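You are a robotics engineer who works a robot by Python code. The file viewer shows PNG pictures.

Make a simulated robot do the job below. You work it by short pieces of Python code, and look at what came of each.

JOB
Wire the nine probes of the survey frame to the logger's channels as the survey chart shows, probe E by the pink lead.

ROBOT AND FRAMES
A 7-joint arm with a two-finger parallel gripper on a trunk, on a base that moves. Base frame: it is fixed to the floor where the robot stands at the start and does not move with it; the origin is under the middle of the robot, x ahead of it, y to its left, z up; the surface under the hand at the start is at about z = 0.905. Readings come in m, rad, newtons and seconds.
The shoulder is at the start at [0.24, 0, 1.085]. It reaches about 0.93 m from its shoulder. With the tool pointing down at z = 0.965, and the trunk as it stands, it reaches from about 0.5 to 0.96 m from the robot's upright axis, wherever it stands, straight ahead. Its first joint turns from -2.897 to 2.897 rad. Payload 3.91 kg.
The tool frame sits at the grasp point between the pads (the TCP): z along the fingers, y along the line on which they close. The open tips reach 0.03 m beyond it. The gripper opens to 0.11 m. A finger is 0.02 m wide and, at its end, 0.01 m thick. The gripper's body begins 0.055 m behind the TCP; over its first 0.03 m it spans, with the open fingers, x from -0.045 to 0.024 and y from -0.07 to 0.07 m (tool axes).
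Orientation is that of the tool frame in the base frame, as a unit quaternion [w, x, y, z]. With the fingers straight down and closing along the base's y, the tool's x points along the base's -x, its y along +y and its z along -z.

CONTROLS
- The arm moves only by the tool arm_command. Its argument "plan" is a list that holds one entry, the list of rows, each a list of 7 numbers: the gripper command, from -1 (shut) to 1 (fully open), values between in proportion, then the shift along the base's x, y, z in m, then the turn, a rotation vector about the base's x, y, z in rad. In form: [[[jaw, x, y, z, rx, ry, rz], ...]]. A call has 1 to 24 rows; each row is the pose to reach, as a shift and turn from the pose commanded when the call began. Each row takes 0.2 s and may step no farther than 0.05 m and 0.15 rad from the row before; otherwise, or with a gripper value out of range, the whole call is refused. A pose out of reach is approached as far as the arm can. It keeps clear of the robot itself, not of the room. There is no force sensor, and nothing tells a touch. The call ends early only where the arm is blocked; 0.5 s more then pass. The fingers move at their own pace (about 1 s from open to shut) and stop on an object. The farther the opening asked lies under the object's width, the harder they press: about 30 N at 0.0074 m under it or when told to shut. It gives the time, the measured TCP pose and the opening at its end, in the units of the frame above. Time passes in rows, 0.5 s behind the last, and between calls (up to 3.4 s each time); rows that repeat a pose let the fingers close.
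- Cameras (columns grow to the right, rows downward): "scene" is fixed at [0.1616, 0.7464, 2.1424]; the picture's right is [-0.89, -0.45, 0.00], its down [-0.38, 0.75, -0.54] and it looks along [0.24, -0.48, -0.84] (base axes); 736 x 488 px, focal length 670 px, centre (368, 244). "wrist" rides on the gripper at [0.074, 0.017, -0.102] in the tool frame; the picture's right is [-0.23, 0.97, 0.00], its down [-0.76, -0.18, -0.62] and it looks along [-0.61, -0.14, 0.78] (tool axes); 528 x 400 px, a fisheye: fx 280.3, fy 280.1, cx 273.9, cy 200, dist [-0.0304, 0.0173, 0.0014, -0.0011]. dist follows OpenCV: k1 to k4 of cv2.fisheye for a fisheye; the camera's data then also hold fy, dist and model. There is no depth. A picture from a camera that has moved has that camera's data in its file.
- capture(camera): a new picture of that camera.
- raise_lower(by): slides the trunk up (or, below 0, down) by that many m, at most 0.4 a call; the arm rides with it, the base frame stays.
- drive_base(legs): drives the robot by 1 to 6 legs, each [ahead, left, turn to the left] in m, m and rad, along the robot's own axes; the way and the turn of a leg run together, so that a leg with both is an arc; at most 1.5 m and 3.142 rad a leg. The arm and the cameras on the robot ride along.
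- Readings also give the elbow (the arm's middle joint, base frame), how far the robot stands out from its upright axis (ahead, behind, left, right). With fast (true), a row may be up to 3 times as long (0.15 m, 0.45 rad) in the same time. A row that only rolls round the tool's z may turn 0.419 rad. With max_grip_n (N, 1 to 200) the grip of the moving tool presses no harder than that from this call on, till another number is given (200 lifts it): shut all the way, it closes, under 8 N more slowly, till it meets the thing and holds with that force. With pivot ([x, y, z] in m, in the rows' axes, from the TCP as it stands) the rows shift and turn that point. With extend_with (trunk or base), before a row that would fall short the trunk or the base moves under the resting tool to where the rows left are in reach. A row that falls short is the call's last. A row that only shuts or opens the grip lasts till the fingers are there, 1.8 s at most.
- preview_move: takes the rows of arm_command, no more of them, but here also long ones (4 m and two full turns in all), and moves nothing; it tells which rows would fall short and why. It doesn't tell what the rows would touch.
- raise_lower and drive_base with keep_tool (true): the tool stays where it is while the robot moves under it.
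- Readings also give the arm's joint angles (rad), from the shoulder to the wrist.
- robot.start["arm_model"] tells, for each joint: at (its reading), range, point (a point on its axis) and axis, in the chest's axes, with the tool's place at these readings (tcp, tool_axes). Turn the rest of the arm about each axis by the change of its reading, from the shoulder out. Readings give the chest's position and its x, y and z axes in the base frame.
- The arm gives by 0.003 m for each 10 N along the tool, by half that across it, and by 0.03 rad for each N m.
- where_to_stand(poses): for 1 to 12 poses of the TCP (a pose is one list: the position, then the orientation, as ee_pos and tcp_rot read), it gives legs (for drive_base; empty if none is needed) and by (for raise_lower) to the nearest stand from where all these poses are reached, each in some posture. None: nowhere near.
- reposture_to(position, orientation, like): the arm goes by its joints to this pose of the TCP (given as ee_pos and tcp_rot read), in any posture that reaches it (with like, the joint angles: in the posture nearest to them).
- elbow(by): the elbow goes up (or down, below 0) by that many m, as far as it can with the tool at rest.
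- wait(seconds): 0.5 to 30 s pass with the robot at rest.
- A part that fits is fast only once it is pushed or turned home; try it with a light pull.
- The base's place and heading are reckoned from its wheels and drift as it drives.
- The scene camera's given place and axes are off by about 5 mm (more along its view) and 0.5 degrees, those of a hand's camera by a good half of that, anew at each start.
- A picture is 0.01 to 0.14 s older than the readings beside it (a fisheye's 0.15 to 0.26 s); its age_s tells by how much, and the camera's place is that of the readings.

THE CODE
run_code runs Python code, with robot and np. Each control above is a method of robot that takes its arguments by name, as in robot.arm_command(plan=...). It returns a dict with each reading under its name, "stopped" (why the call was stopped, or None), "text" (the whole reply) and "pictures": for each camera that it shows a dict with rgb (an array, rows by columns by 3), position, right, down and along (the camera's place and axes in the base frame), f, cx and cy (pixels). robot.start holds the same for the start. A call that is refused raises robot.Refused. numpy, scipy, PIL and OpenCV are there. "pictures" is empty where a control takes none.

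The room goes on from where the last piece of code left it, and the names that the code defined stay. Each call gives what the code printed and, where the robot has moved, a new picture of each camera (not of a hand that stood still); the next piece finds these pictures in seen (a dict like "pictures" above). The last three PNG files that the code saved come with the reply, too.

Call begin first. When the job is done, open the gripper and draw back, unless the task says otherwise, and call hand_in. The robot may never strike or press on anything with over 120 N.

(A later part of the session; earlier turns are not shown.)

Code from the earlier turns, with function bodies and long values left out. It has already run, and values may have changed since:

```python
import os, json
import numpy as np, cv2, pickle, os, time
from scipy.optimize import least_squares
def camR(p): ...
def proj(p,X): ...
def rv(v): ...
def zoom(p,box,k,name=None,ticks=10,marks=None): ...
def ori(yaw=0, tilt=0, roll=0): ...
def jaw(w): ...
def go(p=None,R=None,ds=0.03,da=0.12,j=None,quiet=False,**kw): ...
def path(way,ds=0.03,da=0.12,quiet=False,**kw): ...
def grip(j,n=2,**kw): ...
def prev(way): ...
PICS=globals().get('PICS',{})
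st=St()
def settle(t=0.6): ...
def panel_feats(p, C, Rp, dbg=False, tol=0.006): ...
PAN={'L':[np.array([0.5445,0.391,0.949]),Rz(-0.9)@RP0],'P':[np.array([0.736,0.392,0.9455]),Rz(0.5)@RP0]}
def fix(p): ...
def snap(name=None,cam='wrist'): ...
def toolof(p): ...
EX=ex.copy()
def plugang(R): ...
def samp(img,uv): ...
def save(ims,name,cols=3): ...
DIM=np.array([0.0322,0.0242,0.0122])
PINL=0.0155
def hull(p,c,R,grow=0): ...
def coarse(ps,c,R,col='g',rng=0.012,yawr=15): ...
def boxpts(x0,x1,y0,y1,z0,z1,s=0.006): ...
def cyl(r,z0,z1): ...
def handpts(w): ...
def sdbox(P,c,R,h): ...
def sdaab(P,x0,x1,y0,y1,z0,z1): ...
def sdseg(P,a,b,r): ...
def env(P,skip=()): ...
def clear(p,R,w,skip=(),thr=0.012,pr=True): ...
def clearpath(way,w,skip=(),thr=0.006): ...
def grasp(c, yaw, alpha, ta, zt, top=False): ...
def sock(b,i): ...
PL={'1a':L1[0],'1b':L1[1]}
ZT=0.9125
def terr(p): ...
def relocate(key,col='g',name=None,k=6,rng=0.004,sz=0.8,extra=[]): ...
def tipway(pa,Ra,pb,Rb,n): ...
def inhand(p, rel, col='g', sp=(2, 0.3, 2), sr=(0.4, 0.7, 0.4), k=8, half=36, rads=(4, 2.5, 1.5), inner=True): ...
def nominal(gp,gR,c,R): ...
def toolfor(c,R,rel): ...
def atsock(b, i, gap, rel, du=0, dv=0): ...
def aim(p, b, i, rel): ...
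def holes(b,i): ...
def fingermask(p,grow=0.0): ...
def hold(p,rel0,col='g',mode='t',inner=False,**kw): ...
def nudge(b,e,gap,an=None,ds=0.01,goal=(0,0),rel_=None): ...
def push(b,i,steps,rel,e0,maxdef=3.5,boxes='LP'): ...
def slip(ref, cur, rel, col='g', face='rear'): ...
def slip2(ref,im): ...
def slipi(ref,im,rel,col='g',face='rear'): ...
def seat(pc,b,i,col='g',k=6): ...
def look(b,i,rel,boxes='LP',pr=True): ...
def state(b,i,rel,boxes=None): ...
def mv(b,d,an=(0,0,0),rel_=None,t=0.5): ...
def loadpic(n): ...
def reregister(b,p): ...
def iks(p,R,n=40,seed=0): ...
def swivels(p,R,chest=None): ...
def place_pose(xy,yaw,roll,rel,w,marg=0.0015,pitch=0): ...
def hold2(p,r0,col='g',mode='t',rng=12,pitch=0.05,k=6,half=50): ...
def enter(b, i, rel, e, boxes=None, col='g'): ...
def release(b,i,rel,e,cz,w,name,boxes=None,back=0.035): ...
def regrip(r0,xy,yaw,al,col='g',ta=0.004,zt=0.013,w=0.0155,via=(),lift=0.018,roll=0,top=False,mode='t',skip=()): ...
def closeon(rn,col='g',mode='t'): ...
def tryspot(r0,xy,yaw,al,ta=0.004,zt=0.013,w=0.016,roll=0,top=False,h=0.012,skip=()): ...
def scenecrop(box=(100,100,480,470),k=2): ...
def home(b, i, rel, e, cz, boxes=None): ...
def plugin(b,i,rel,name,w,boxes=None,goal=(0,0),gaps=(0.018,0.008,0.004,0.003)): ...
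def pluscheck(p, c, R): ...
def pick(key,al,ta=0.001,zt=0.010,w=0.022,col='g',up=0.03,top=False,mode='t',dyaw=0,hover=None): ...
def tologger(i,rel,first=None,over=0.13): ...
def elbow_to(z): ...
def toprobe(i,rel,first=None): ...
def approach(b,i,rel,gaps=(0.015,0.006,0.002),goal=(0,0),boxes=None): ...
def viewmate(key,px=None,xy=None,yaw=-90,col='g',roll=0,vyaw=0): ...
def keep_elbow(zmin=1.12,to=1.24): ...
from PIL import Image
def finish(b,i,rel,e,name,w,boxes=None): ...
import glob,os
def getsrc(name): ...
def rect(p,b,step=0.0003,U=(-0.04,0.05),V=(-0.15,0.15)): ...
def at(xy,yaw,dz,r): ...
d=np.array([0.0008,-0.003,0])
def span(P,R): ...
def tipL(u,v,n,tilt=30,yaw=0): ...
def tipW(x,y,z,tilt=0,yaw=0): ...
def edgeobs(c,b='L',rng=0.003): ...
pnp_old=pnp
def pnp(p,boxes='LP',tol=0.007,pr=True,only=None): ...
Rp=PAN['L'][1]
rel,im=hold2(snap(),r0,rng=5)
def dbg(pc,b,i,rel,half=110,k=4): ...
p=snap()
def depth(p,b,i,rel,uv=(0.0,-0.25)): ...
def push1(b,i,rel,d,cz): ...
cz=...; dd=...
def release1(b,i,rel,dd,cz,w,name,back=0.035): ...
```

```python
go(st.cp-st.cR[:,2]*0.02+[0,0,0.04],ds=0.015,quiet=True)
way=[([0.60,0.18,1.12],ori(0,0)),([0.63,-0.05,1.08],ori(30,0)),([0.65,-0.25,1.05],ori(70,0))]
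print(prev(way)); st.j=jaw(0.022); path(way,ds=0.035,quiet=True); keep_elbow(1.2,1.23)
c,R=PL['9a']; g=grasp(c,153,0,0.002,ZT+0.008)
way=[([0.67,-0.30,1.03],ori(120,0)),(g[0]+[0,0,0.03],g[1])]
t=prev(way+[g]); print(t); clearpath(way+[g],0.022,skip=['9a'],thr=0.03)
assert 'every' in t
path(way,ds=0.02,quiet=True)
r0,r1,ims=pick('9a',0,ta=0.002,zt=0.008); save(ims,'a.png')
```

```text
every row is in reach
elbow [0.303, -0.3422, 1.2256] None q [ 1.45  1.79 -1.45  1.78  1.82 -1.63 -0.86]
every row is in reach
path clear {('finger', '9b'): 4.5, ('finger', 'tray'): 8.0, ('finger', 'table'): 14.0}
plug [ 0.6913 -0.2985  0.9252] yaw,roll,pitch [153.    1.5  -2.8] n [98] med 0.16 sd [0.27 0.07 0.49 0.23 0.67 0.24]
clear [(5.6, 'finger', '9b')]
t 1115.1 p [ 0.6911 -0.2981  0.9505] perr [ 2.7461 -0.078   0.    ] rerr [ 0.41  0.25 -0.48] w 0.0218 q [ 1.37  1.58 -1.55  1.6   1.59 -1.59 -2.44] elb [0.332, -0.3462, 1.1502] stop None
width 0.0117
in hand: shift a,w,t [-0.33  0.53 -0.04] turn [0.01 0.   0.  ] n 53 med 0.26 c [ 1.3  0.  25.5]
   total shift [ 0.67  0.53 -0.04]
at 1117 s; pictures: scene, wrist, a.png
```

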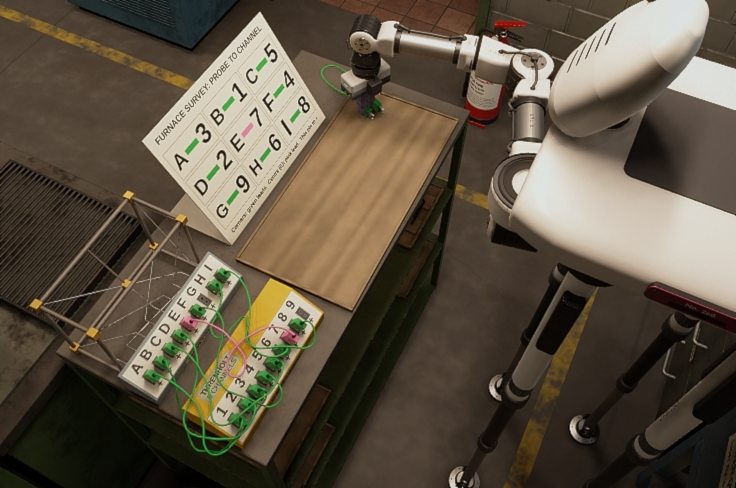

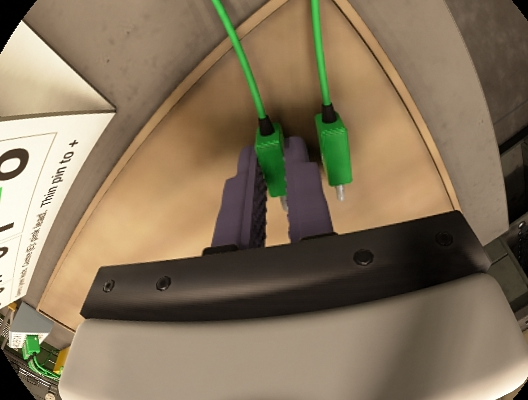

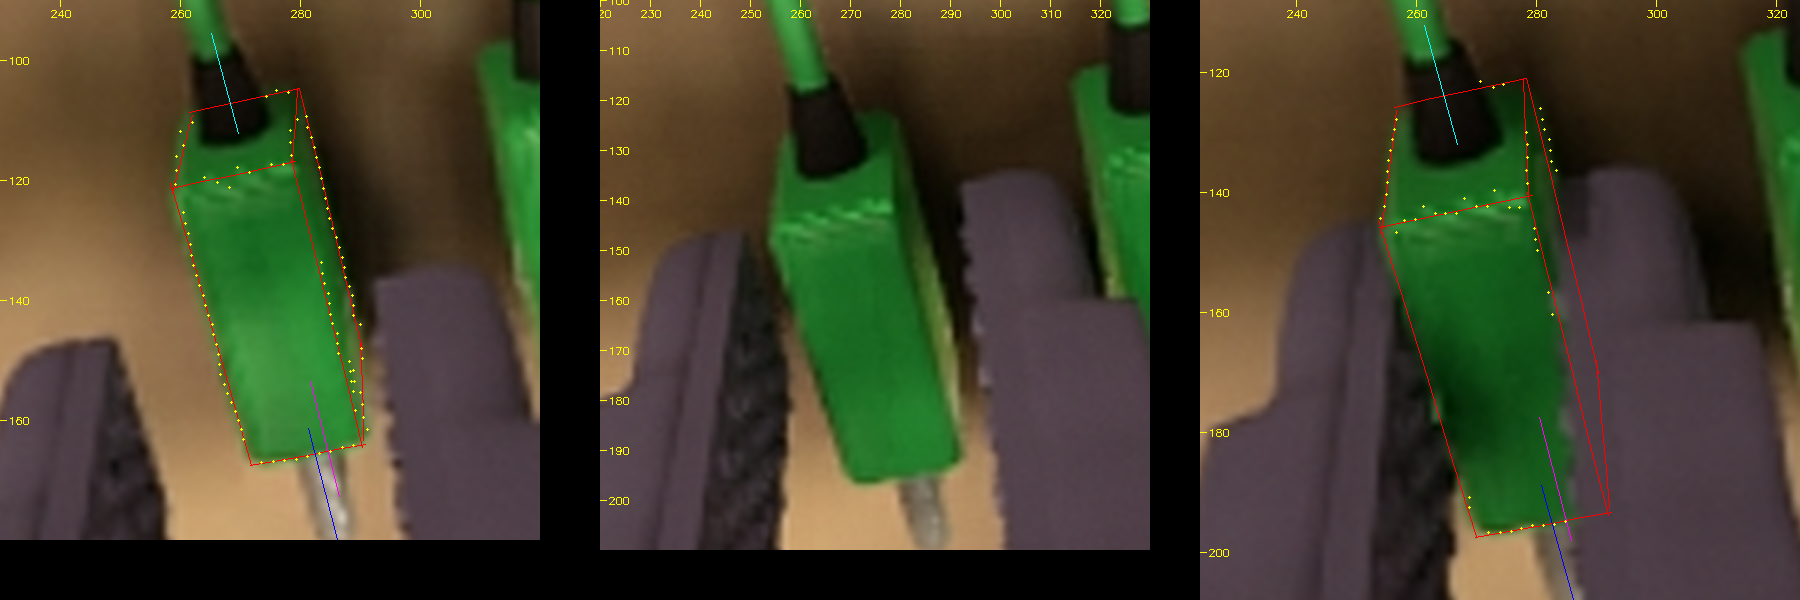

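```python
PL.pop('9a'); PL.pop('9b')
way=[(st.cp+[0,0,0.012],st.cR),at([0.63,-0.24],140,0.016,r1),at([0.61,-0.13],100,0.016,r1)]
path(way,ds=0.01,da=0.1,quiet=True); keep_elbow(1.2,1.23)
path([at([0.63,-0.02],65,0.016,r1),at([0.66,0.07],40,0.016,r1),at([0.672,0.02],20,0.014,r1)],ds=0.01,da=0.1); settle()
```

```text
elbow [0.3211, -0.3388, 1.2237] None q [ 1.4   1.83 -1.6   2.14  1.76 -1.4  -1.02]
t 1129.9 p [0.674  0.0188 0.9651] perr [ 0.7407 -1.616   1.1302] rerr [-0.31 -0.17 -0.19] w 0.0117 q [ 0.95  1.88 -1.68  2.    1.81 -1.35  0.66] elb [0.4556, -0.2582, 1.2412] stop None
at 1130 s; pictures: scene, wrist
```

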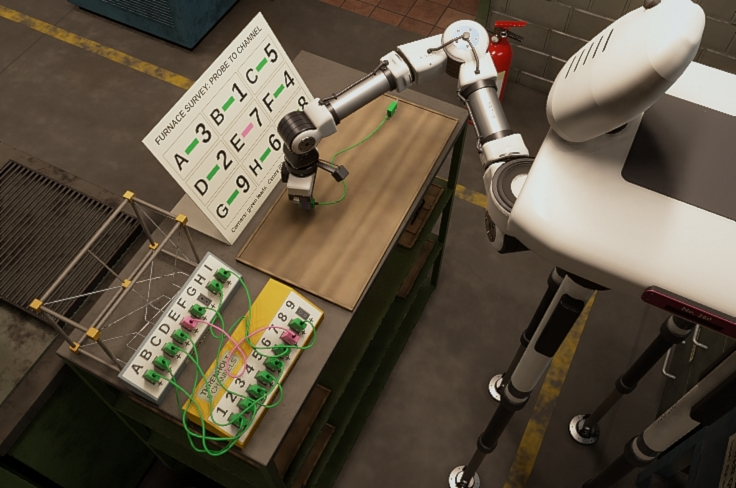

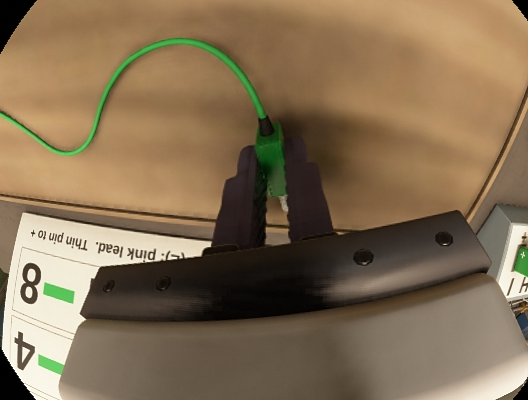

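```python
rn,ims=regrip(r1,[0.672,0.02],20,54,lift=0.0,ta=0.003)
rel,im=closeon(rn)
go(st.cp+[0.0,0.005,0.03],ds=0.012,quiet=True)
way=[([0.665,0.07,1.01],ori(15,15))]
clearpath(way,0.012); path(way,ds=0.014,quiet=True); keep_elbow(1.2,1.25); settle()
rel2,im2=hold2(snap(),rel,rng=3)
save(ims+[im,im2],'a.png',cols=2)
```

```text
clear [(4.9, 'finger', 'tray'), (10.9, 'finger', 'table'), (12.0, 'cam', 'tray')]
t 1135.6 p [0.6543 0.0127 0.9445] perr [ 2.2877 -0.0251  1.3664] rerr [-0.06 -0.23 -0.28] w 0.0161 q [ 1.43  1.52 -1.83  2.53  0.5  -0.88  1.12] elb [0.3131, -0.3498, 1.1071] stop None
width 0.012
in hand: shift a,w,t [ 1.86 -0.51  0.01] turn [-0.    0.    0.01] n 44 med 0.18 c [ 2.5 -0.  29.2]
   total shift [ 0.86 -0.51  0.01]
path clear {}
in hand: shift a,w,t [-1.08 -0.02 -0.08] turn [0.   0.01 0.  ] n 50 med 0.16 c [ 3.1  0.1 28.3]
   total shift [-1.08 -0.02 -0.08]
at 1141 s; pictures: scene, wrist, a.png
```

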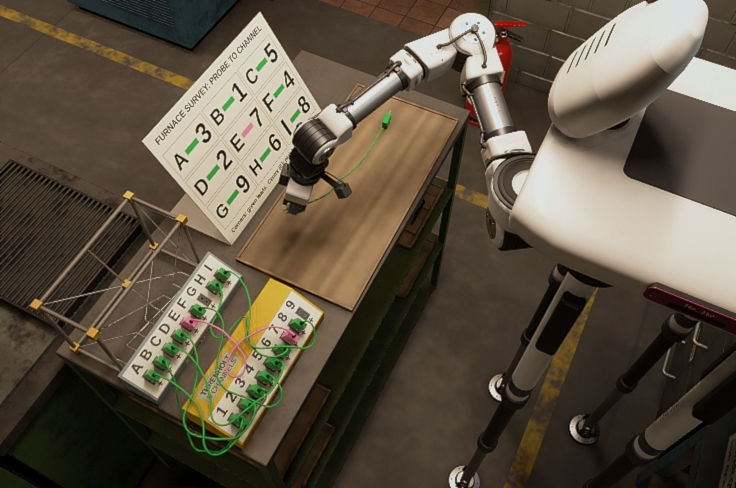

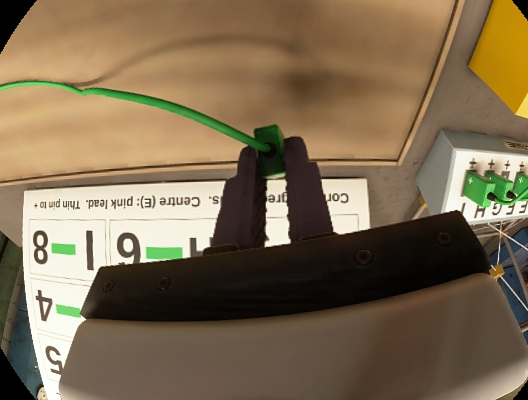

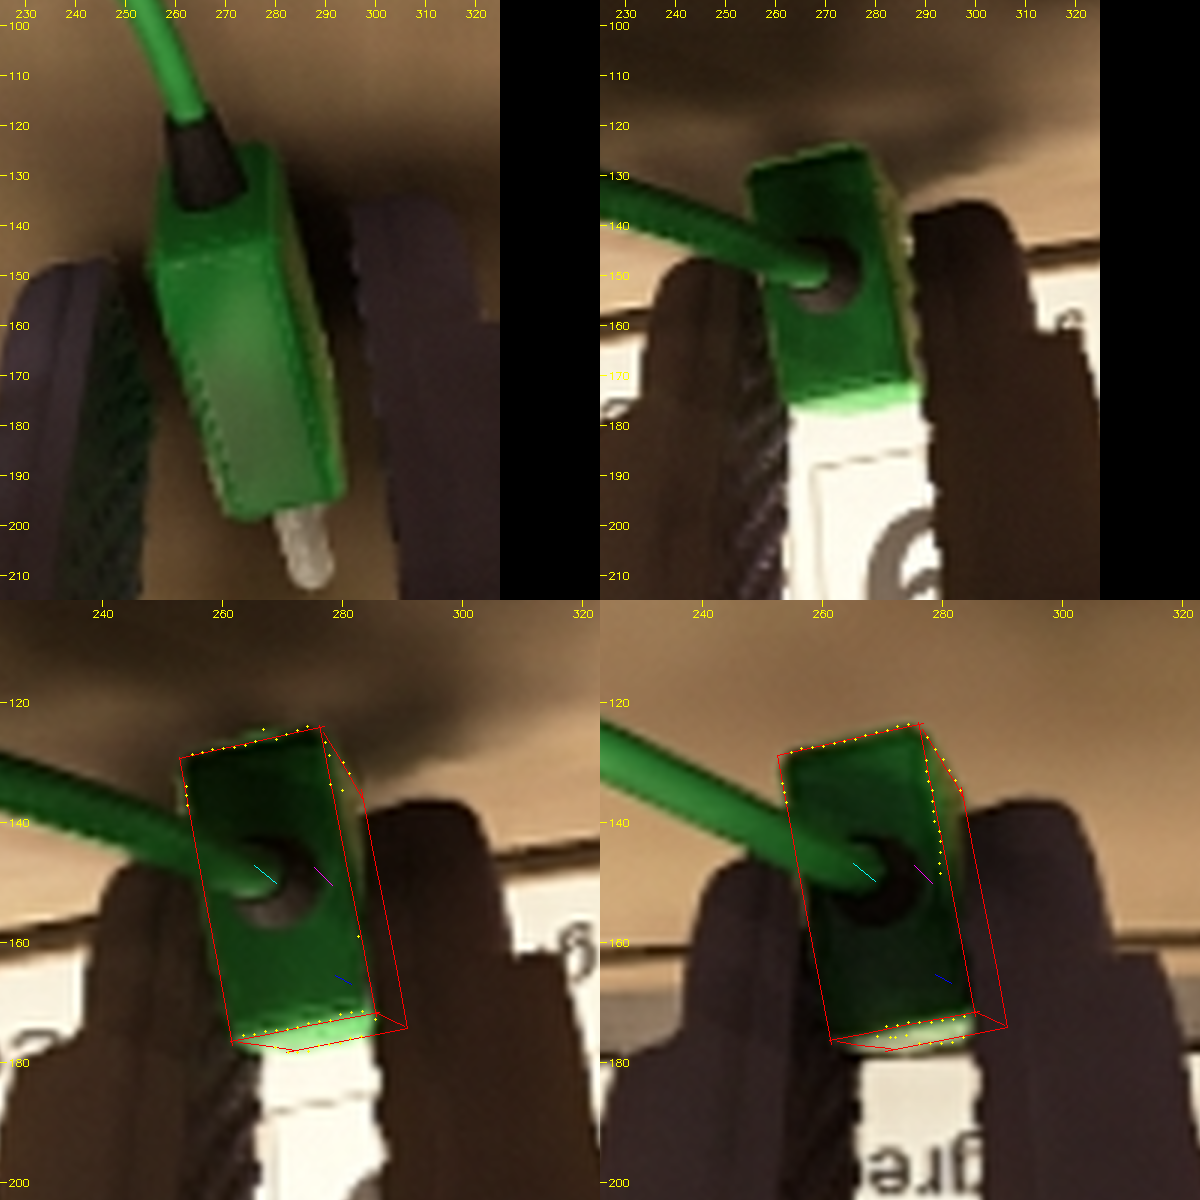

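```python
rel=((rel[0]+rel2[0])/2,rel2[1])
pc,e,an=toprobe(6,rel,first=([0.665,0.14,1.07],ori(5,5)))
s=robot.capture(camera='scene')['pictures']['scene']; Image.fromarray(zoom(s,(170,180,350,360),5)).save('a.png')
```

```text
path clear {}
clear [(5.6, 'finger', 'F'), (5.6, 'finger', 'H'), (7.5, 'finger', 'probe')]
t 1146.9 p [0.7033 0.3258 1.0475] perr [ 3.049  -1.8281  0.9217] rerr [-0.29  0.19 -0.25] w 0.012 q [ 0.1   1.82 -1.59  1.35  1.92 -1.64  1.24] elb [0.5771, -0.0032, 1.2298] stop None
pnp n 9 edges 0 med 0.09 max 0.42 corr [-0.37 -0.88 -0.37 -0.05 -0.04  0.05] sd [0.47 0.33 0.62]
pins at u,v,n [ 1.83 -2.09 44.65] turn [-0.35  0.13  0.01]
at 1147 s; pictures: scene, wrist, a.png
```

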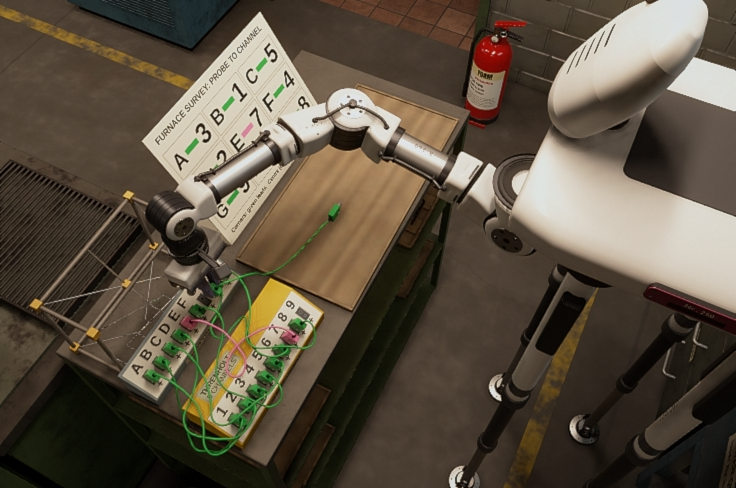

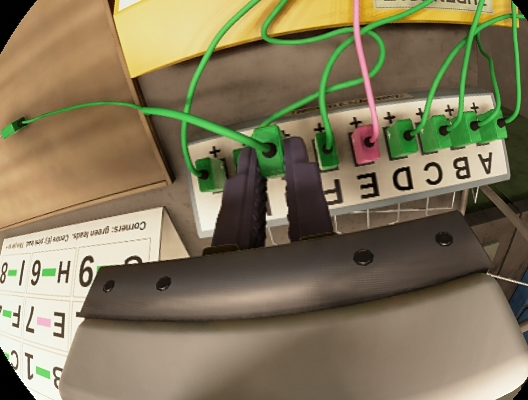

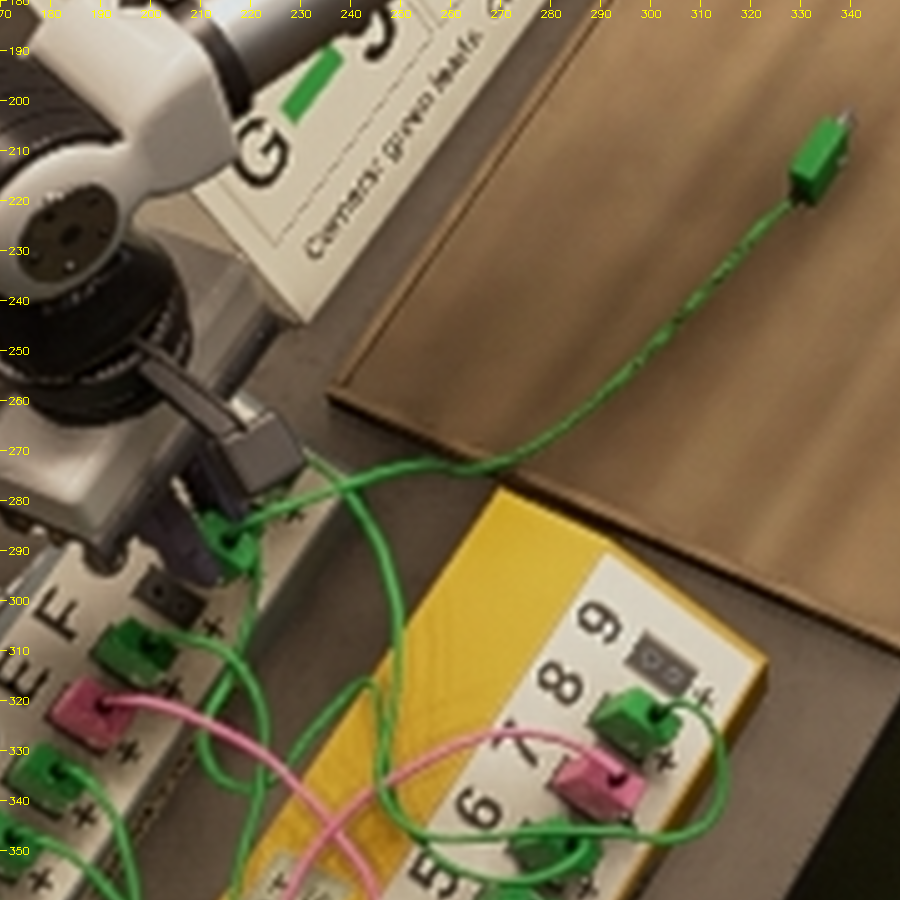

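```python
pc,e=approach('P',6,rel,gaps=(0.025,0.014,0.007,0.003),goal=(0,0),boxes='P')
Image.fromarray(dbg(pc,'P',6,rel,half=75,k=6)).save('a.png')
```

```text
pins at u,v,n [ 1.87 -2.05 44.64] turn [-0.36  0.14 -0.01]
pins at u,v,n [ 0.55  0.63 26.25] turn [-0.2  -0.2  -0.07]
pins at u,v,n [-0.58 -0.58 13.64] turn [-0.15 -0.36 -0.11]
pins at u,v,n [-0.35 -0.06  6.8 ] turn [-0.1  -0.12 -0.05]
pnp n 10 edges 0 med 0.12 max 0.2 corr [-1.01 -0.3  -0.43  0.04  0.    0.18] sd [0.27 0.19 0.33]
pins at u,v,n [-0.35  0.83  3.14] turn [-0.1  -0.3  -0.08]
at 1153 s; pictures: scene, wrist, a.png
```

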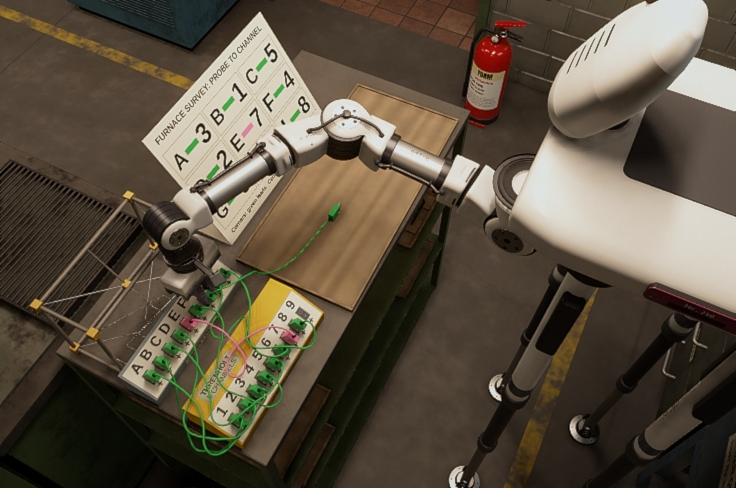

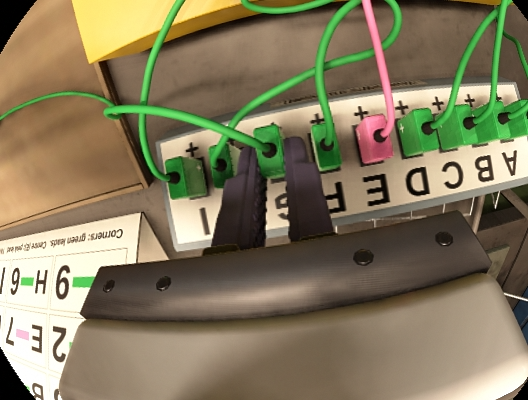

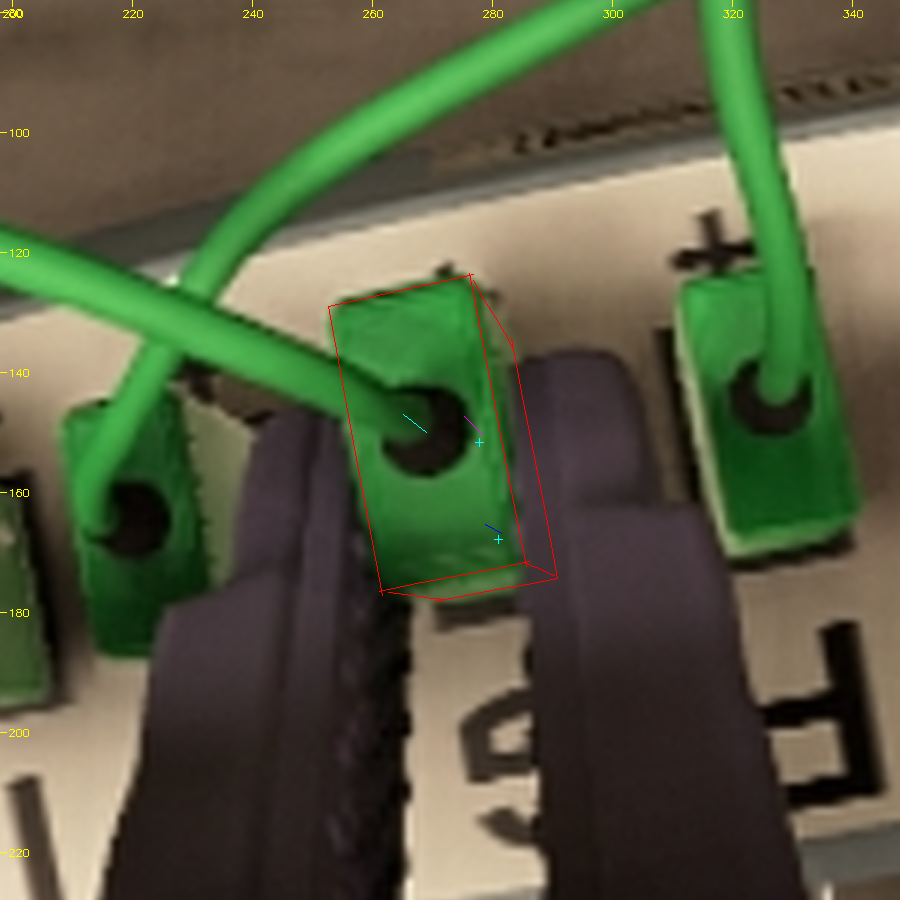

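```python
nudge('P',e,0.0022,None,goal=(-0.1,0.1),rel_=rel,ds=0.008); pc,e,an=look('P',6,rel,'P')
if abs(e[0]+0.1)<0.9 and abs(e[1]+0.1)<0.9:
    ok,ims=finish('P',6,rel,e,'G',0.0155); print(ok); save(ims,'a.png')
```

```text
pnp n 10 edges 0 med 0.13 max 1.7 corr [-1.   -0.3   0.75 -0.02 -0.02  0.19] sd [0.27 0.21 0.33]
pins at u,v,n [-0.14 -0.94  1.84] turn [-0.08 -0.25 -0.06]
cmd -0.8 at [-0.19 -0.39 -1.15] turn [-0.   -0.26 -0.12] lag -0.37 w 0.012 meas n -1.0
cmd -3.4 at [-0.04 -0.17 -3.02] turn [-0.12 -0.23 -0.05] lag 0.37 w 0.012 meas n -0.8
cmd -6.0 at [-0.22 -0.2  -5.03] turn [ 0.03 -0.23 -0.11] lag 0.97 w 0.012 meas n 1.8
cmd -8.5 at [ 0.11 -0.13 -7.89] turn [-0.02 -0.11 -0.08] lag 0.61 w 0.012 meas n 0.2
cmd -11.0 at [ 0.3  -0.14 -8.89] turn [ 0.05 -0.04 -0.03] lag 2.11 w 0.012 meas n 2.6
cmd -13.5 at [  0.26  -0.14 -10.05] turn [ 0.09  0.04 -0.08] lag 3.45 w 0.012 meas n 3.8
cmd -16.0 at [  0.17  -0.03 -11.13] turn [ 0.14  0.17 -0.15] lag 4.87 w 0.012 meas n 5.6
cmd -18.0 at [  0.26  -0.22 -14.12] turn [ 0.12  0.23 -0.1 ] lag 3.88 w 0.012 meas n 3.3
cmd -20.5 at [  0.21  -0.09 -15.44] turn [ 0.04  0.17 -0.07] lag 5.06 w 0.012 meas n 5.5
cmd -22.5 at [  0.18  -0.1  -15.43] turn [ 0.03  0.17 -0.07] lag 7.07 w 0.012 meas n 7.5
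cmd -14.1 at [  0.22  -0.15 -15.3 ] turn [ 0.07  0.08 -0.13] lag -1.17 w 0.012 meas n -0.8
cmd -15.4 at [  0.15  -0.17 -15.34] turn [ 0.12  0.04 -0.18] lag 0.08 w 0.012 meas n 0.5
open 0.0159
pnp n 6 edges 0 med 0.08 max 0.12 corr [-1.2  -0.52  0.09 -0.03  0.    0.09] sd [0.6  0.41 0.79]
seat P 6 out by mm 1.87 n 68
True
at 1170 s; pictures: scene, wrist, a.png
```

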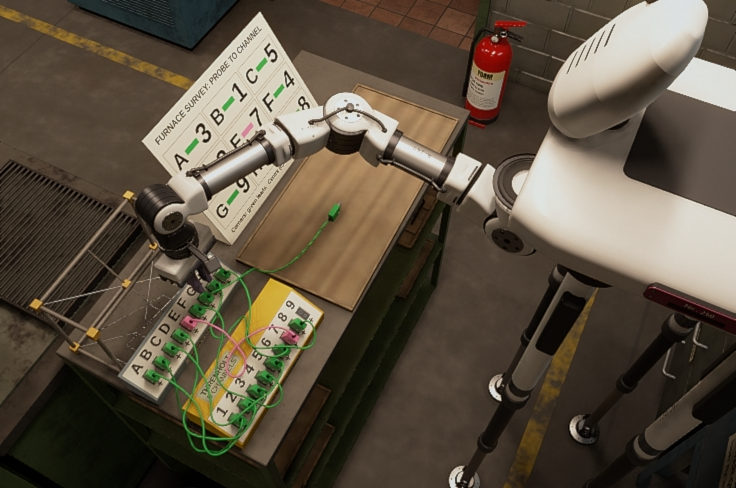

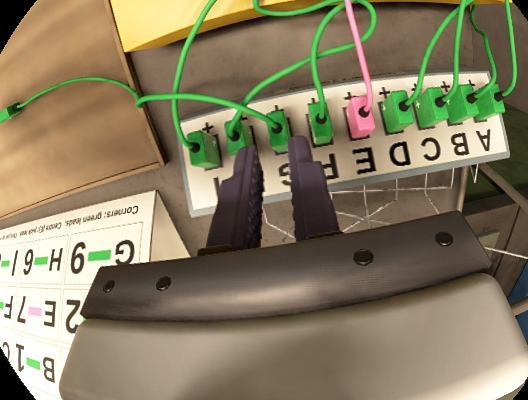

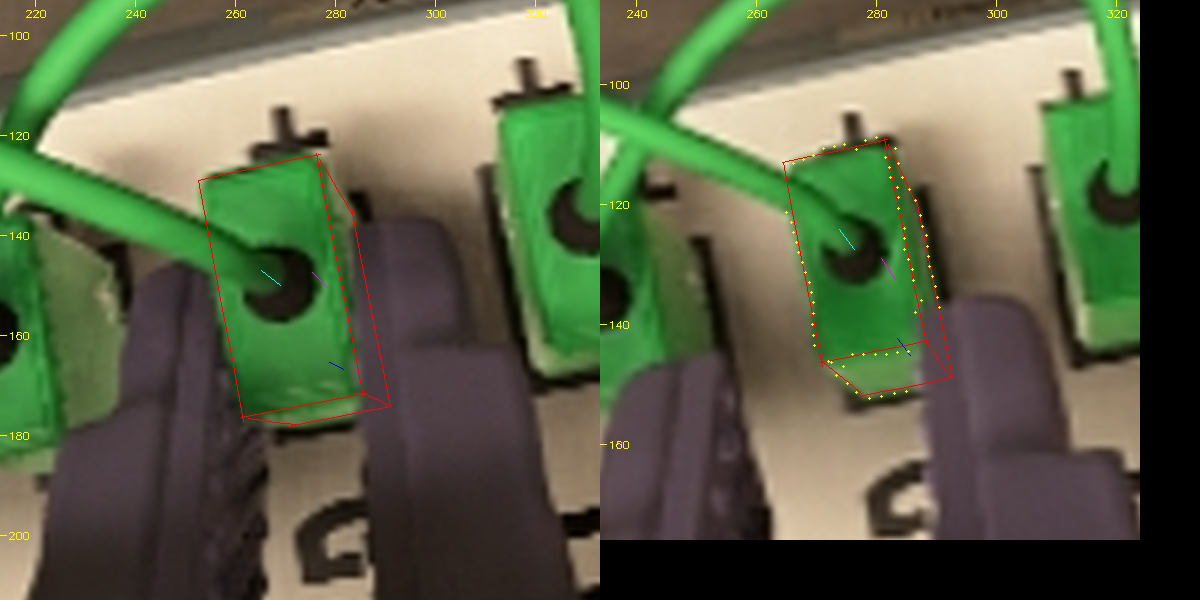

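```python
STEP=0.00025; UU=(0.008,0.052); VV=(-0.14,0.14)
def rectn(c):
    im=rect(c,'L',STEP,UU,VV).astype(np.float32); return im
def handmask(p):
    tp,tR=toolof(p); h=p['w']/2 if 'w' in p else 0.006; M=np.zeros(p['rgb'].shape[:2],np.uint8)
    bx=[(-.0105,.0105,s_*h,s_*(h+.0105),.003,.0305) for s_ in(1,-1)]+[(-.0105,.0105,s_*h,s_*(h+.0165),-.04,.004) for s_ in(1,-1)]+[(-.013,.013,s_*h,s_*(h+.02),-.055,-.04) for s_ in(1,-1)]
    for b_ in bx:
        P=np.array([[x,y,z] for x in b_[:2] for y in b_[2:4] for z in b_[4:]])
        cv2.fillConvexPoly(M,np.round(cv2.convexHull(proj(p,tp+P@tR.T).astype(np.float32))).astype(np.int32),1)
    cv2.fillPoly(M,[np.array([[95,263],[280,238],[461,207],[492,255],[500,290],[528,330],[528,400],[40,400]],np.int32)],1)
    return cv2.dilate(M,np.ones((5,5),np.uint8))
def norml(c):
    im=rectn(c); q=dict(c); q['rgb']=handmask(c).astype(np.float32)
    C,R=PAN['L']; u=np.arange(UU[1],UU[0],-STEP); v=np.arange(VV[1],VV[0],-STEP)
    uv=proj(c,(C+u[:,None,None]*R[:,0]+v[None,:,None]*R[:,1]).reshape(-1,3)).reshape(len(u),len(v),2)
    bad=(samp(q['rgb'],uv)>0.2)|(uv[...,0]<2)|(uv[...,1]<2)|(uv[...,0]>525)|(uv[...,1]>397)
    r_,g_,b_=im[...,0],im[...,1],im[...,2]
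    bad|=(g_>r_*1.12+6)|(r_>g_*1.32+10)
    bad|=(u[:,None]>0.0425)
    bad=cv2.dilate(bad.astype(np.uint8),np.ones((7,7),np.uint8))>0
    g=im.mean(2); g0=np.where(bad,0,g); wh=cv2.GaussianBlur(cv2.morphologyEx(g0,cv2.MORPH_CLOSE,np.ones((31,31),np.uint8)),(0,0),1)
    wh=np.maximum(wh,cv2.dilate(g0,np.ones((25,25),np.uint8))*0.9)
    return np.clip(cv2.GaussianBlur(g,(0,0),1.5)/(wh+1),0,1),~bad,u,v
refs=[]
for k in ('c0','c1'):
    q=dict(PICS[k]); q['position']=q['pos0']; 
    for nm,j in zip(('right','down','along'),range(3)): q[nm]=q['R0'][:,j]
    fix(q); q['position']=q['position']+d
    c=pnp_old(q,'L'); c=pnp_old(c,'L'); c=pnp_old(c,'L'); refs.append(norml(c))
Image.fromarray(np.vstack([(np.where(r[1],r[0],0.5)*255).astype(np.uint8) for r in refs]+[(np.where(r[1],r[0],0.5)*255).astype(np.uint8) for r in [norml(pnp(loadpic(1664),'L'))]])).save('a.png')
```

```text
pnp n 10 med 0.06 max 0.16 corr [-0.56 -0.99 -0.11  0.01 -0.    0.46] sd [0.3  0.23 0.3 ]
pnp n 10 med 0.08 max 0.11 corr [ 0.01 -0.04 -0.03  0.03  0.01  0.02] sd [0.3  0.23 0.3 ]
pnp n 10 med 0.09 max 0.12 corr [ 0.02 -0.01 -0.03  0.    0.01  0.01] sd [0.3  0.23 0.3 ]
pnp n 20 med 0.07 max 0.21 corr [-1.89 -0.32  1.38 -0.02  0.12  0.49] sd [0.29 0.12 0.33]
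pnp n 20 med 0.06 max 0.21 corr [0.07 0.   0.02 0.02 0.06 0.02] sd [0.27 0.12 0.32]
pnp n 20 med 0.06 max 0.2 corr [ 0.05  0.01 -0.02  0.01  0.04  0.  ] sd [0.27 0.12 0.32]
pnp n 5 edges 24 med 0.11 max 0.24 corr [-0.12 -1.07  0.11 -0.03  0.06  0.06] sd [0.17 0.27 0.25]
at 1170 s; pictures: a.png
```

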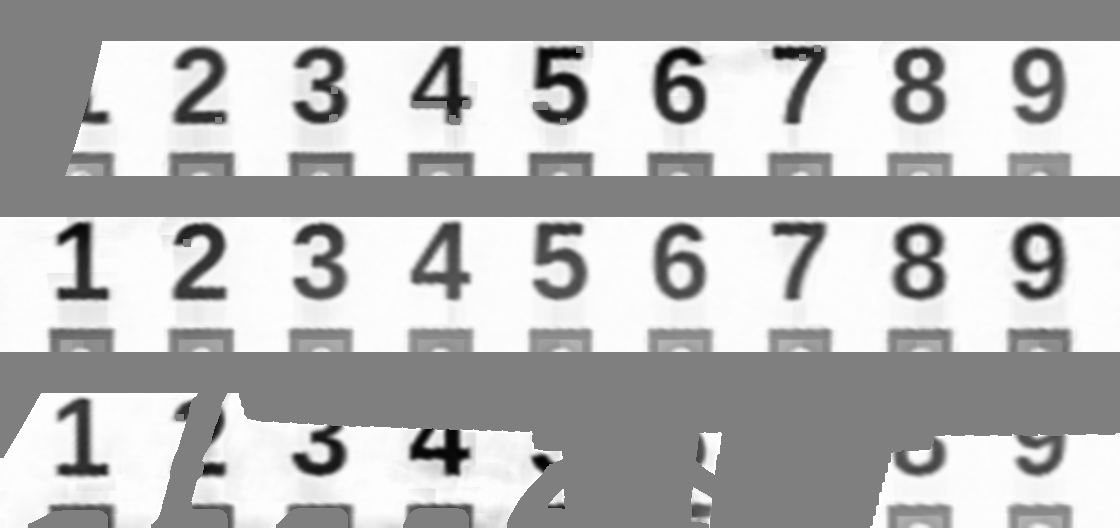

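```python
REF=refs[1][0].copy(); RU,RV=refs[1][2],refs[1][3]
def numobs(c,rng=14):
    I,ok,u,v=norml(c); C,R=PAN['L']; out=[]
    ok=ok&(u[:,None]>0.0165)
    pad=lambda A:np.pad(A,rng+2,mode='edge'); RP=pad(REF)
    for i in range(9):
        vc=(4-i)*0.03; js=np.nonzero(abs(v-vc)<0.0125)[0]; j0,j1=js[0],js[-1]+1
        m=ok[:,j0:j1]; T=REF[:,j0:j1]; dark=(T<0.6)&(u[:,None]>0.0165)&(u[:,None]<0.0425)
        fr=(dark&m).sum()/dark.sum()
        if fr<0.3: continue
        a=I[:,j0:j1][m]; a=a-a.mean(); na=np.linalg.norm(a)
        if na<1: continue
        S=np.zeros((2*rng+1,2*rng+1))
        for dy in range(-rng,rng+1):
            for dx in range(-rng,rng+1):
                b_=RP[rng+2-dy:rng+2-dy+len(u),rng+2+j0-dx:rng+2+j1-dx][m]; b_=b_-b_.mean(); S[dy+rng,dx+rng]=a@b_/(na*np.linalg.norm(b_)+1e-9)
        y,x=np.unravel_index(S.argmax(),S.shape)
        if S.max()<0.88 or min(x,y)==0 or max(x,y)==2*rng: continue
        cy=S[y-1,x]-2*S[y,x]+S[y+1,x]; cx=S[y,x-1]-2*S[y,x]+S[y,x+1]
        if max(cy,cx)>-0.004: continue
        fy=y-rng+0.5*(S[y-1,x]-S[y+1,x])/cy; fx=x-rng+0.5*(S[y,x-1]-S[y,x+1])/cx
        jj,ii=np.nonzero(dark&m); uc=u[jj].mean(); vcc=v[j0+ii].mean()
        X=C+R[:,0]*uc+R[:,1]*vcc; out.append((i,X,proj(c,X-R[:,0]*fy*STEP-R[:,1]*fx*STEP)[0],round(fr,2),round(S.max(),3)))
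    return out
pnp_edges=pnp
def pnp(p,boxes='LP',tol=0.007,pr=True,only=None,vmax=0):
    if boxes!='L': return pnp_old(p,boxes,tol,pr)
    c=dict(p); R0=camR(p); tp,_=toolof(p); C,R=PAN['L']; HM=handmask(p)
    def mk(x):
        D=rv(np.radians(x[3:])); Rr=D@R0; q=dict(p); q.update(position=tp+D@(p['position']-tp)+x[:3]*1e-3,right=Rr[:,0],down=Rr[:,1],along=Rr[:,2]); return q
    for it in range(2):
        X=[];uv=[];wt=[]
        for typ,i,o,_ in panel_feats(c,C,R,tol=tol if it==0 else 0.002):
            if typ=='g' or (only and not only(typ,i)): continue
            if cv2.dilate(HM,np.ones((15,15),np.uint8))[int(o[1]),int(o[0])]: continue
            X.append(C+R[:,0]*(-0.0212+EX[1]*1e-3 if typ=='p' else 0)+R[:,1]*(4-i)*(0.03+EX[0]*1e-3)); uv.append(o); wt.append(1)
        N=[o for o in numobs(c,16 if it==0 else 6) if not only or only('n',o[0])]
        for o in N: X.append(o[1]); uv.append(o[2]); wt.append(0.7)
        E=[o for o in edgeobs(c,'L',0.004 if it==0 else 0.003) if not HM[int(o[5][1]),int(o[5][0])] and (not only or only(o[0],0))]
        if len(X)<2: print('pnp: too few marks',len(X),len(E)); return c
        X=np.array(X); uv=np.array(uv); wt=np.array(wt)[:,None]
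        if E:
            XE=np.array([C+R[:,0]*o[1]+R[:,1]*o[2] for o in E]); TE=np.array([R[:,0]*o[3][1]-R[:,1]*o[3][0] for o in E]); UE=np.array([o[5] for o in E])
            T=proj(c,XE+TE*1e-3)-proj(c,XE); NE=np.c_[T[:,1],-T[:,0]]/np.linalg.norm(T,axis=1)[:,None]
        def res(x):
            q=mk(x); r=[x[:3]/2.5,x[3:]/0.2,((proj(q,X)-uv)*wt).ravel()/0.2]
            if E: r.append(((proj(q,XE)-UE)*NE).sum(1)/0.55)
            return np.concatenate(r)
        r=least_squares(res,np.zeros(6),loss='cauchy',f_scale=2); c=mk(r.x)
    e=np.linalg.norm(proj(c,X)-uv,axis=1); sd=np.sqrt(np.diag(np.linalg.inv(r.jac.T@r.jac)))
    if pr: print('pnp n',len(X),'numerals',[o[0]+1 for o in N],'edges',len(E),'med',np.median(e).round(2),'max',e.max().round(2),'corr',r.x.round(2),'sd',sd[:3].round(2))
    c['corr']=r.x; return c
tip=lambda c:(lambda tp,tR:tp+tR@[0,0,0.04])(*toolof(c))
for n in (1389,1405,1639,1646,1664):
    q=loadpic(n); a=pnp_edges(q,'L',pr=False); b_=pnp(q,'L',only=lambda t,i:(t=='n' and i<5) or t=='u0')
    print(n,(Rp.T@(tip(b_)-tip(a))*1e3).round(2))
ns=sorted(int(os.path.basename(f).split('_')[0]) for f in glob.glob('pics/*wrist.png'))
for n in ns[-130:]:
    j=json.load(open('pics/%03d_wrist.json'%n)); P=j['position']; A=j['along']
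    if 0.5<P[0]<0.56 and 0.30<P[1]<0.33 and A[2]<-0.85 and n%2==0:
        q=loadpic(n); b_=pnp(q,'L',only=lambda t,i:t in('n','u0')); a=pnp(q,'L',pr=False); print(n,(Rp.T@(tip(b_)-tip(a))*1e3).round(2),(Rp.T@(tip(a)-sock('L',7)[0])*1e3).round(2))
```

```text
pnp n 2 numerals [1, 3] edges 14 med 0.08 max 0.11 corr [ 1.08 -1.51  0.11  0.    0.02 -0.03] sd [0.22 0.34 0.77]
1389 [ 0.19 -0.23  0.38]
pnp n 2 numerals [1, 3] edges 16 med 0.08 max 0.11 corr [ 1.35 -2.56  0.45  0.01  0.02 -0.03] sd [0.18 0.3  0.7 ]
1405 [ 0.1  -0.15  0.33]
pnp n 3 numerals [1, 3, 4] edges 10 med 0.05 max 0.06 corr [ 0.44 -0.96  0.85  0.04 -0.02  0.06] sd [0.24 0.3  0.73]
1639 [-0.04 -0.33  0.15]
pnp n 3 numerals [1, 3, 4] edges 10 med 0.03 max 0.04 corr [ 0.14 -0.72  0.02  0.01 -0.01  0.1 ] sd [0.22 0.28 0.7 ]
1646 [-0.15 -0.09 -0.02]
pnp n 3 numerals [1, 3, 4] edges 11 med 0.04 max 0.04 corr [-0.27 -1.38  0.19  0.03 -0.01  0.03] sd [0.19 0.26 0.65]
1664 [-0.06 -0.26  0.1 ]
pnp n 3 numerals [1, 2, 3] edges 2 med 0.03 max 0.06 corr [ 0.3  -1.11  0.74  0.01  0.   -0.04] sd [0.52 0.93 1.3 ]
2116 [ 0.15 -0.48  0.72] [-8.82 -0.82 75.5 ]
pnp n 3 numerals [1, 2, 3] edges 2 med 0.03 max 0.06 corr [ 0.3  -1.1   0.73  0.01  0.   -0.04] sd [0.52 0.93 1.3 ]
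2118 [ 0.15 -0.48  0.73] [-8.82 -0.81 75.48]
pnp n 3 numerals [2, 3, 4] edges 5 med 0.04 max 0.04 corr [-0.77 -0.44 -0.52 -0.01  0.01  0.12] sd [0.34 0.68 1.05]
2122 [ 0.16 -0.43  0.34] [-11.03  -0.29  47.14]
pnp n 4 numerals [2, 3, 4, 6] edges 5 med 0.04 max 0.09 corr [-0.41 -0.73 -0.62 -0.04  0.04 -0.11] sd [0.27 0.27 0.65]
2128 [ 0.03 -0.03  0.07] [-11.14  -0.21  33.32]
pnp n 3 numerals [3, 4, 6] edges 6 med 0.04 max 0.06 corr [-0.17 -1.38  1.28  0.01  0.02  0.08] sd [0.25 0.3  0.66]
2132 [-0.02  0.02 -0.03] [-11.06  -0.84  29.81]
pnp n 4 numerals [3, 4, 5, 6] edges 7 med 0.06 max 0.09 corr [ 0.19 -0.71 -0.25 -0.01  0.03 -0.01] sd [0.24 0.26 0.62]
2138 [ 0.04 -0.02  0.05] [-9.89 -0.73 26.46]
pnp n 4 numerals [3, 4, 5, 6] edges 7 med 0.06 max 0.1 corr [-0.51 -1.74  1.19  0.02  0.04 -0.04] sd [0.22 0.26 0.61]
2144 [ 0.03 -0.01  0.03] [-10.7   -0.28  21.82]
pnp n 5 numerals [3, 4, 5, 6, 7] edges 11 med 0.08 max 0.1 corr [ 0.6  -2.1   0.23 -0.    0.05  0.05] sd [0.19 0.17 0.46]
2150 [ 0.05 -0.03  0.08] [-10.72  -0.32  17.05]
pnp n 5 numerals [3, 4, 5, 6, 7] edges 11 med 0.08 max 0.14 corr [-0.32 -0.98 -0.08  0.    0.04  0.06] sd [0.18 0.16 0.46]
2156 [-0.01  0.02 -0.04] [-10.73  -0.42  15.34]
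pnp n 5 numerals [3, 4, 5, 6, 7] edges 11 med 0.07 max 0.15 corr [-0.32 -0.98 -0.06 -0.    0.05  0.06] sd [0.18 0.16 0.46]
2158 [ 0.    0.04 -0.03] [-10.73  -0.44  15.35]
pnp n 5 numerals [3, 4, 5, 6, 7] edges 11 med 0.07 max 0.14 corr [ 0.68 -0.94 -0.79 -0.    0.06  0.04] sd [0.17 0.16 0.45]
2162 [-0.05  0.02 -0.05] [-10.82  -0.34  12.43]
pnp n 5 numerals [3, 4, 5, 6, 7] edges 11 med 0.09 max 0.13 corr [ 0.32 -1.3  -0.33  0.02  0.03 -0.02] sd [0.17 0.16 0.45]
2168 [ 0.05 -0.03  0.07] [-10.84  -0.23  11.32]
pnp n 5 numerals [3, 4, 5, 6, 7] edges 11 med 0.1 max 0.13 corr [ 0.34 -1.3  -0.3   0.    0.04 -0.02] sd [0.17 0.16 0.45]
2172 [ 0.03 -0.02  0.05] [-10.81  -0.24  11.36]
pnp n 5 numerals [3, 4, 5, 6, 7] edges 11 med 0.07 max 0.1 corr [-0.61 -1.83  1.13  0.03  0.05 -0.05] sd [0.17 0.16 0.44]
2178 [-0.01  0.01 -0.03] [-11.05  -0.2   11.32]
at 1170 s; pictures: none, as the robot has not moved
```

```python
path([(st.cp+[-0.015,0,0.055],st.cR),([0.63,0.17,1.10],ori(0,0))],ds=0.03,quiet=True)
im=viewmate('9b',px=[334,212],yaw=-92)
save(im,'a.png')
```

```text
plug [0.6117 0.0077 0.9272] yaw,roll,pitch [-93.    0.1  -1.9] n [97] med 0.09 sd [0.08 0.31 0.52 0.36 0.56 0.5 ]
plus: thin side 70 thick side 14 (view 31 deg) OK
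at 1175 s; pictures: scene, wrist, a.png
```

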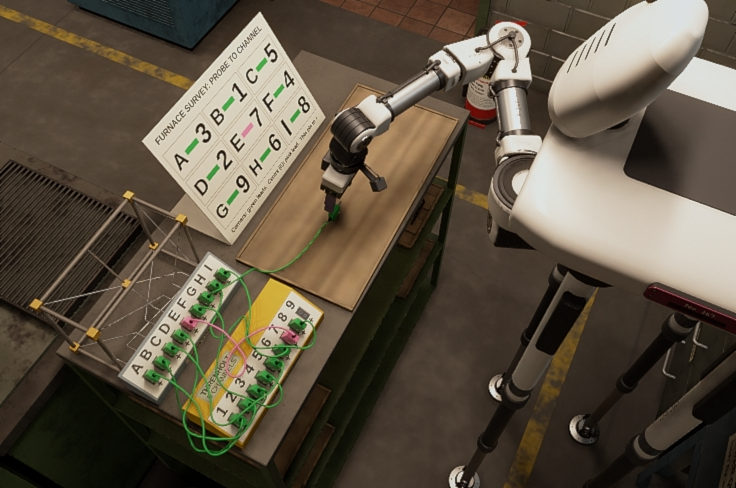

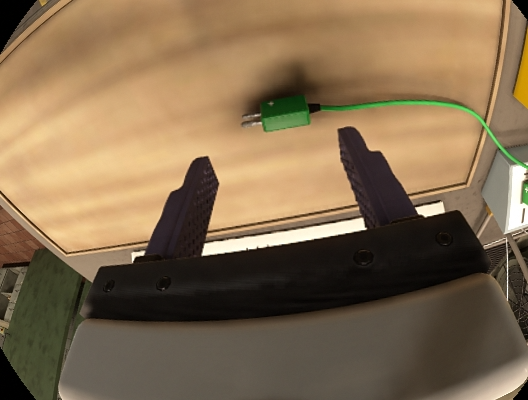

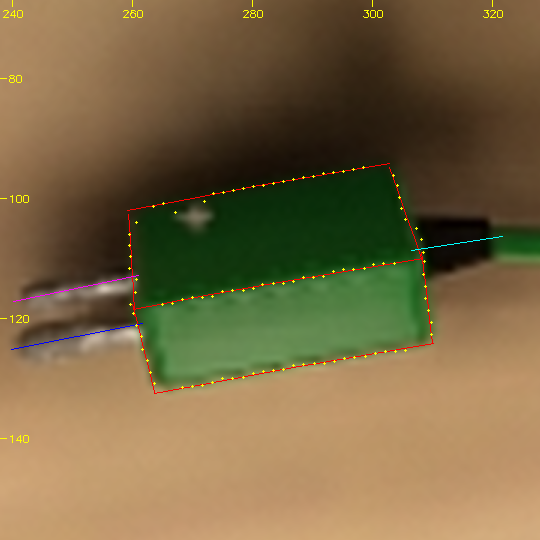

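```python
keep_elbow(1.2,1.25)
c,R=PL['9b']; g=grasp(c,plugang(R)[0]+4,28,0.001,ZT+0.010); t=prev([(g[0]+[0,0,0.05],g[1]),g]); print(t); clear(*g,0.022,skip=['9b'],thr=0.03)
assert 'every' in t
go(g[0]+[0,0,0.06],g[1],j=jaw(0.022),quiet=True)
r0,r1,ims=pick('9b',28,w=0.022,dyaw=4)
go(st.cp+[0,0.005,0.03],ds=0.012,quiet=True); settle()
rel,im=hold2(snap(),r0,rng=5); save(ims+[im],'a.png',cols=2); PL.pop('9b'); print(st.q)
```

```text
every row is in reach
clear [(5.3, 'finger', 'tray'), (11.3, 'finger', 'table')]
plug [0.6125 0.0101 0.9244] yaw,roll,pitch [-92.3  -2.2  -1.3] n [119] med 0.19 sd [0.47 0.06 0.38 0.21 0.46 0.19]
clear [(5.3, 'finger', 'tray')]
t 1180.7 p [0.6135 0.0221 0.9516] perr [ 2.5869 -0.728   2.6116] rerr [ 0.01 -0.04 -0.48] w 0.0222 q [ 0.74  1.88 -1.78  2.16  1.62 -1.71  2.92] elb [0.5064, -0.2044, 1.2452] stop None
width 0.012
in hand: shift a,w,t [ 1.05 -0.39 -0.07] turn [-0.    0.01  0.01] n 53 med 0.28 c [ 0.1  0.1 28.1]
   total shift [ 0.05 -0.39 -0.07]
in hand: shift a,w,t [ 0.29 -0.46 -0.03] turn [ 0.   -0.01  0.01] n 57 med 0.19 c [-0.1  0.  28.3]
   total shift [ 0.29 -0.46 -0.03]
[ 0.744  1.927 -1.716  2.152  1.684 -1.737  2.902]
at 1185 s; pictures: scene, wrist, a.png
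```

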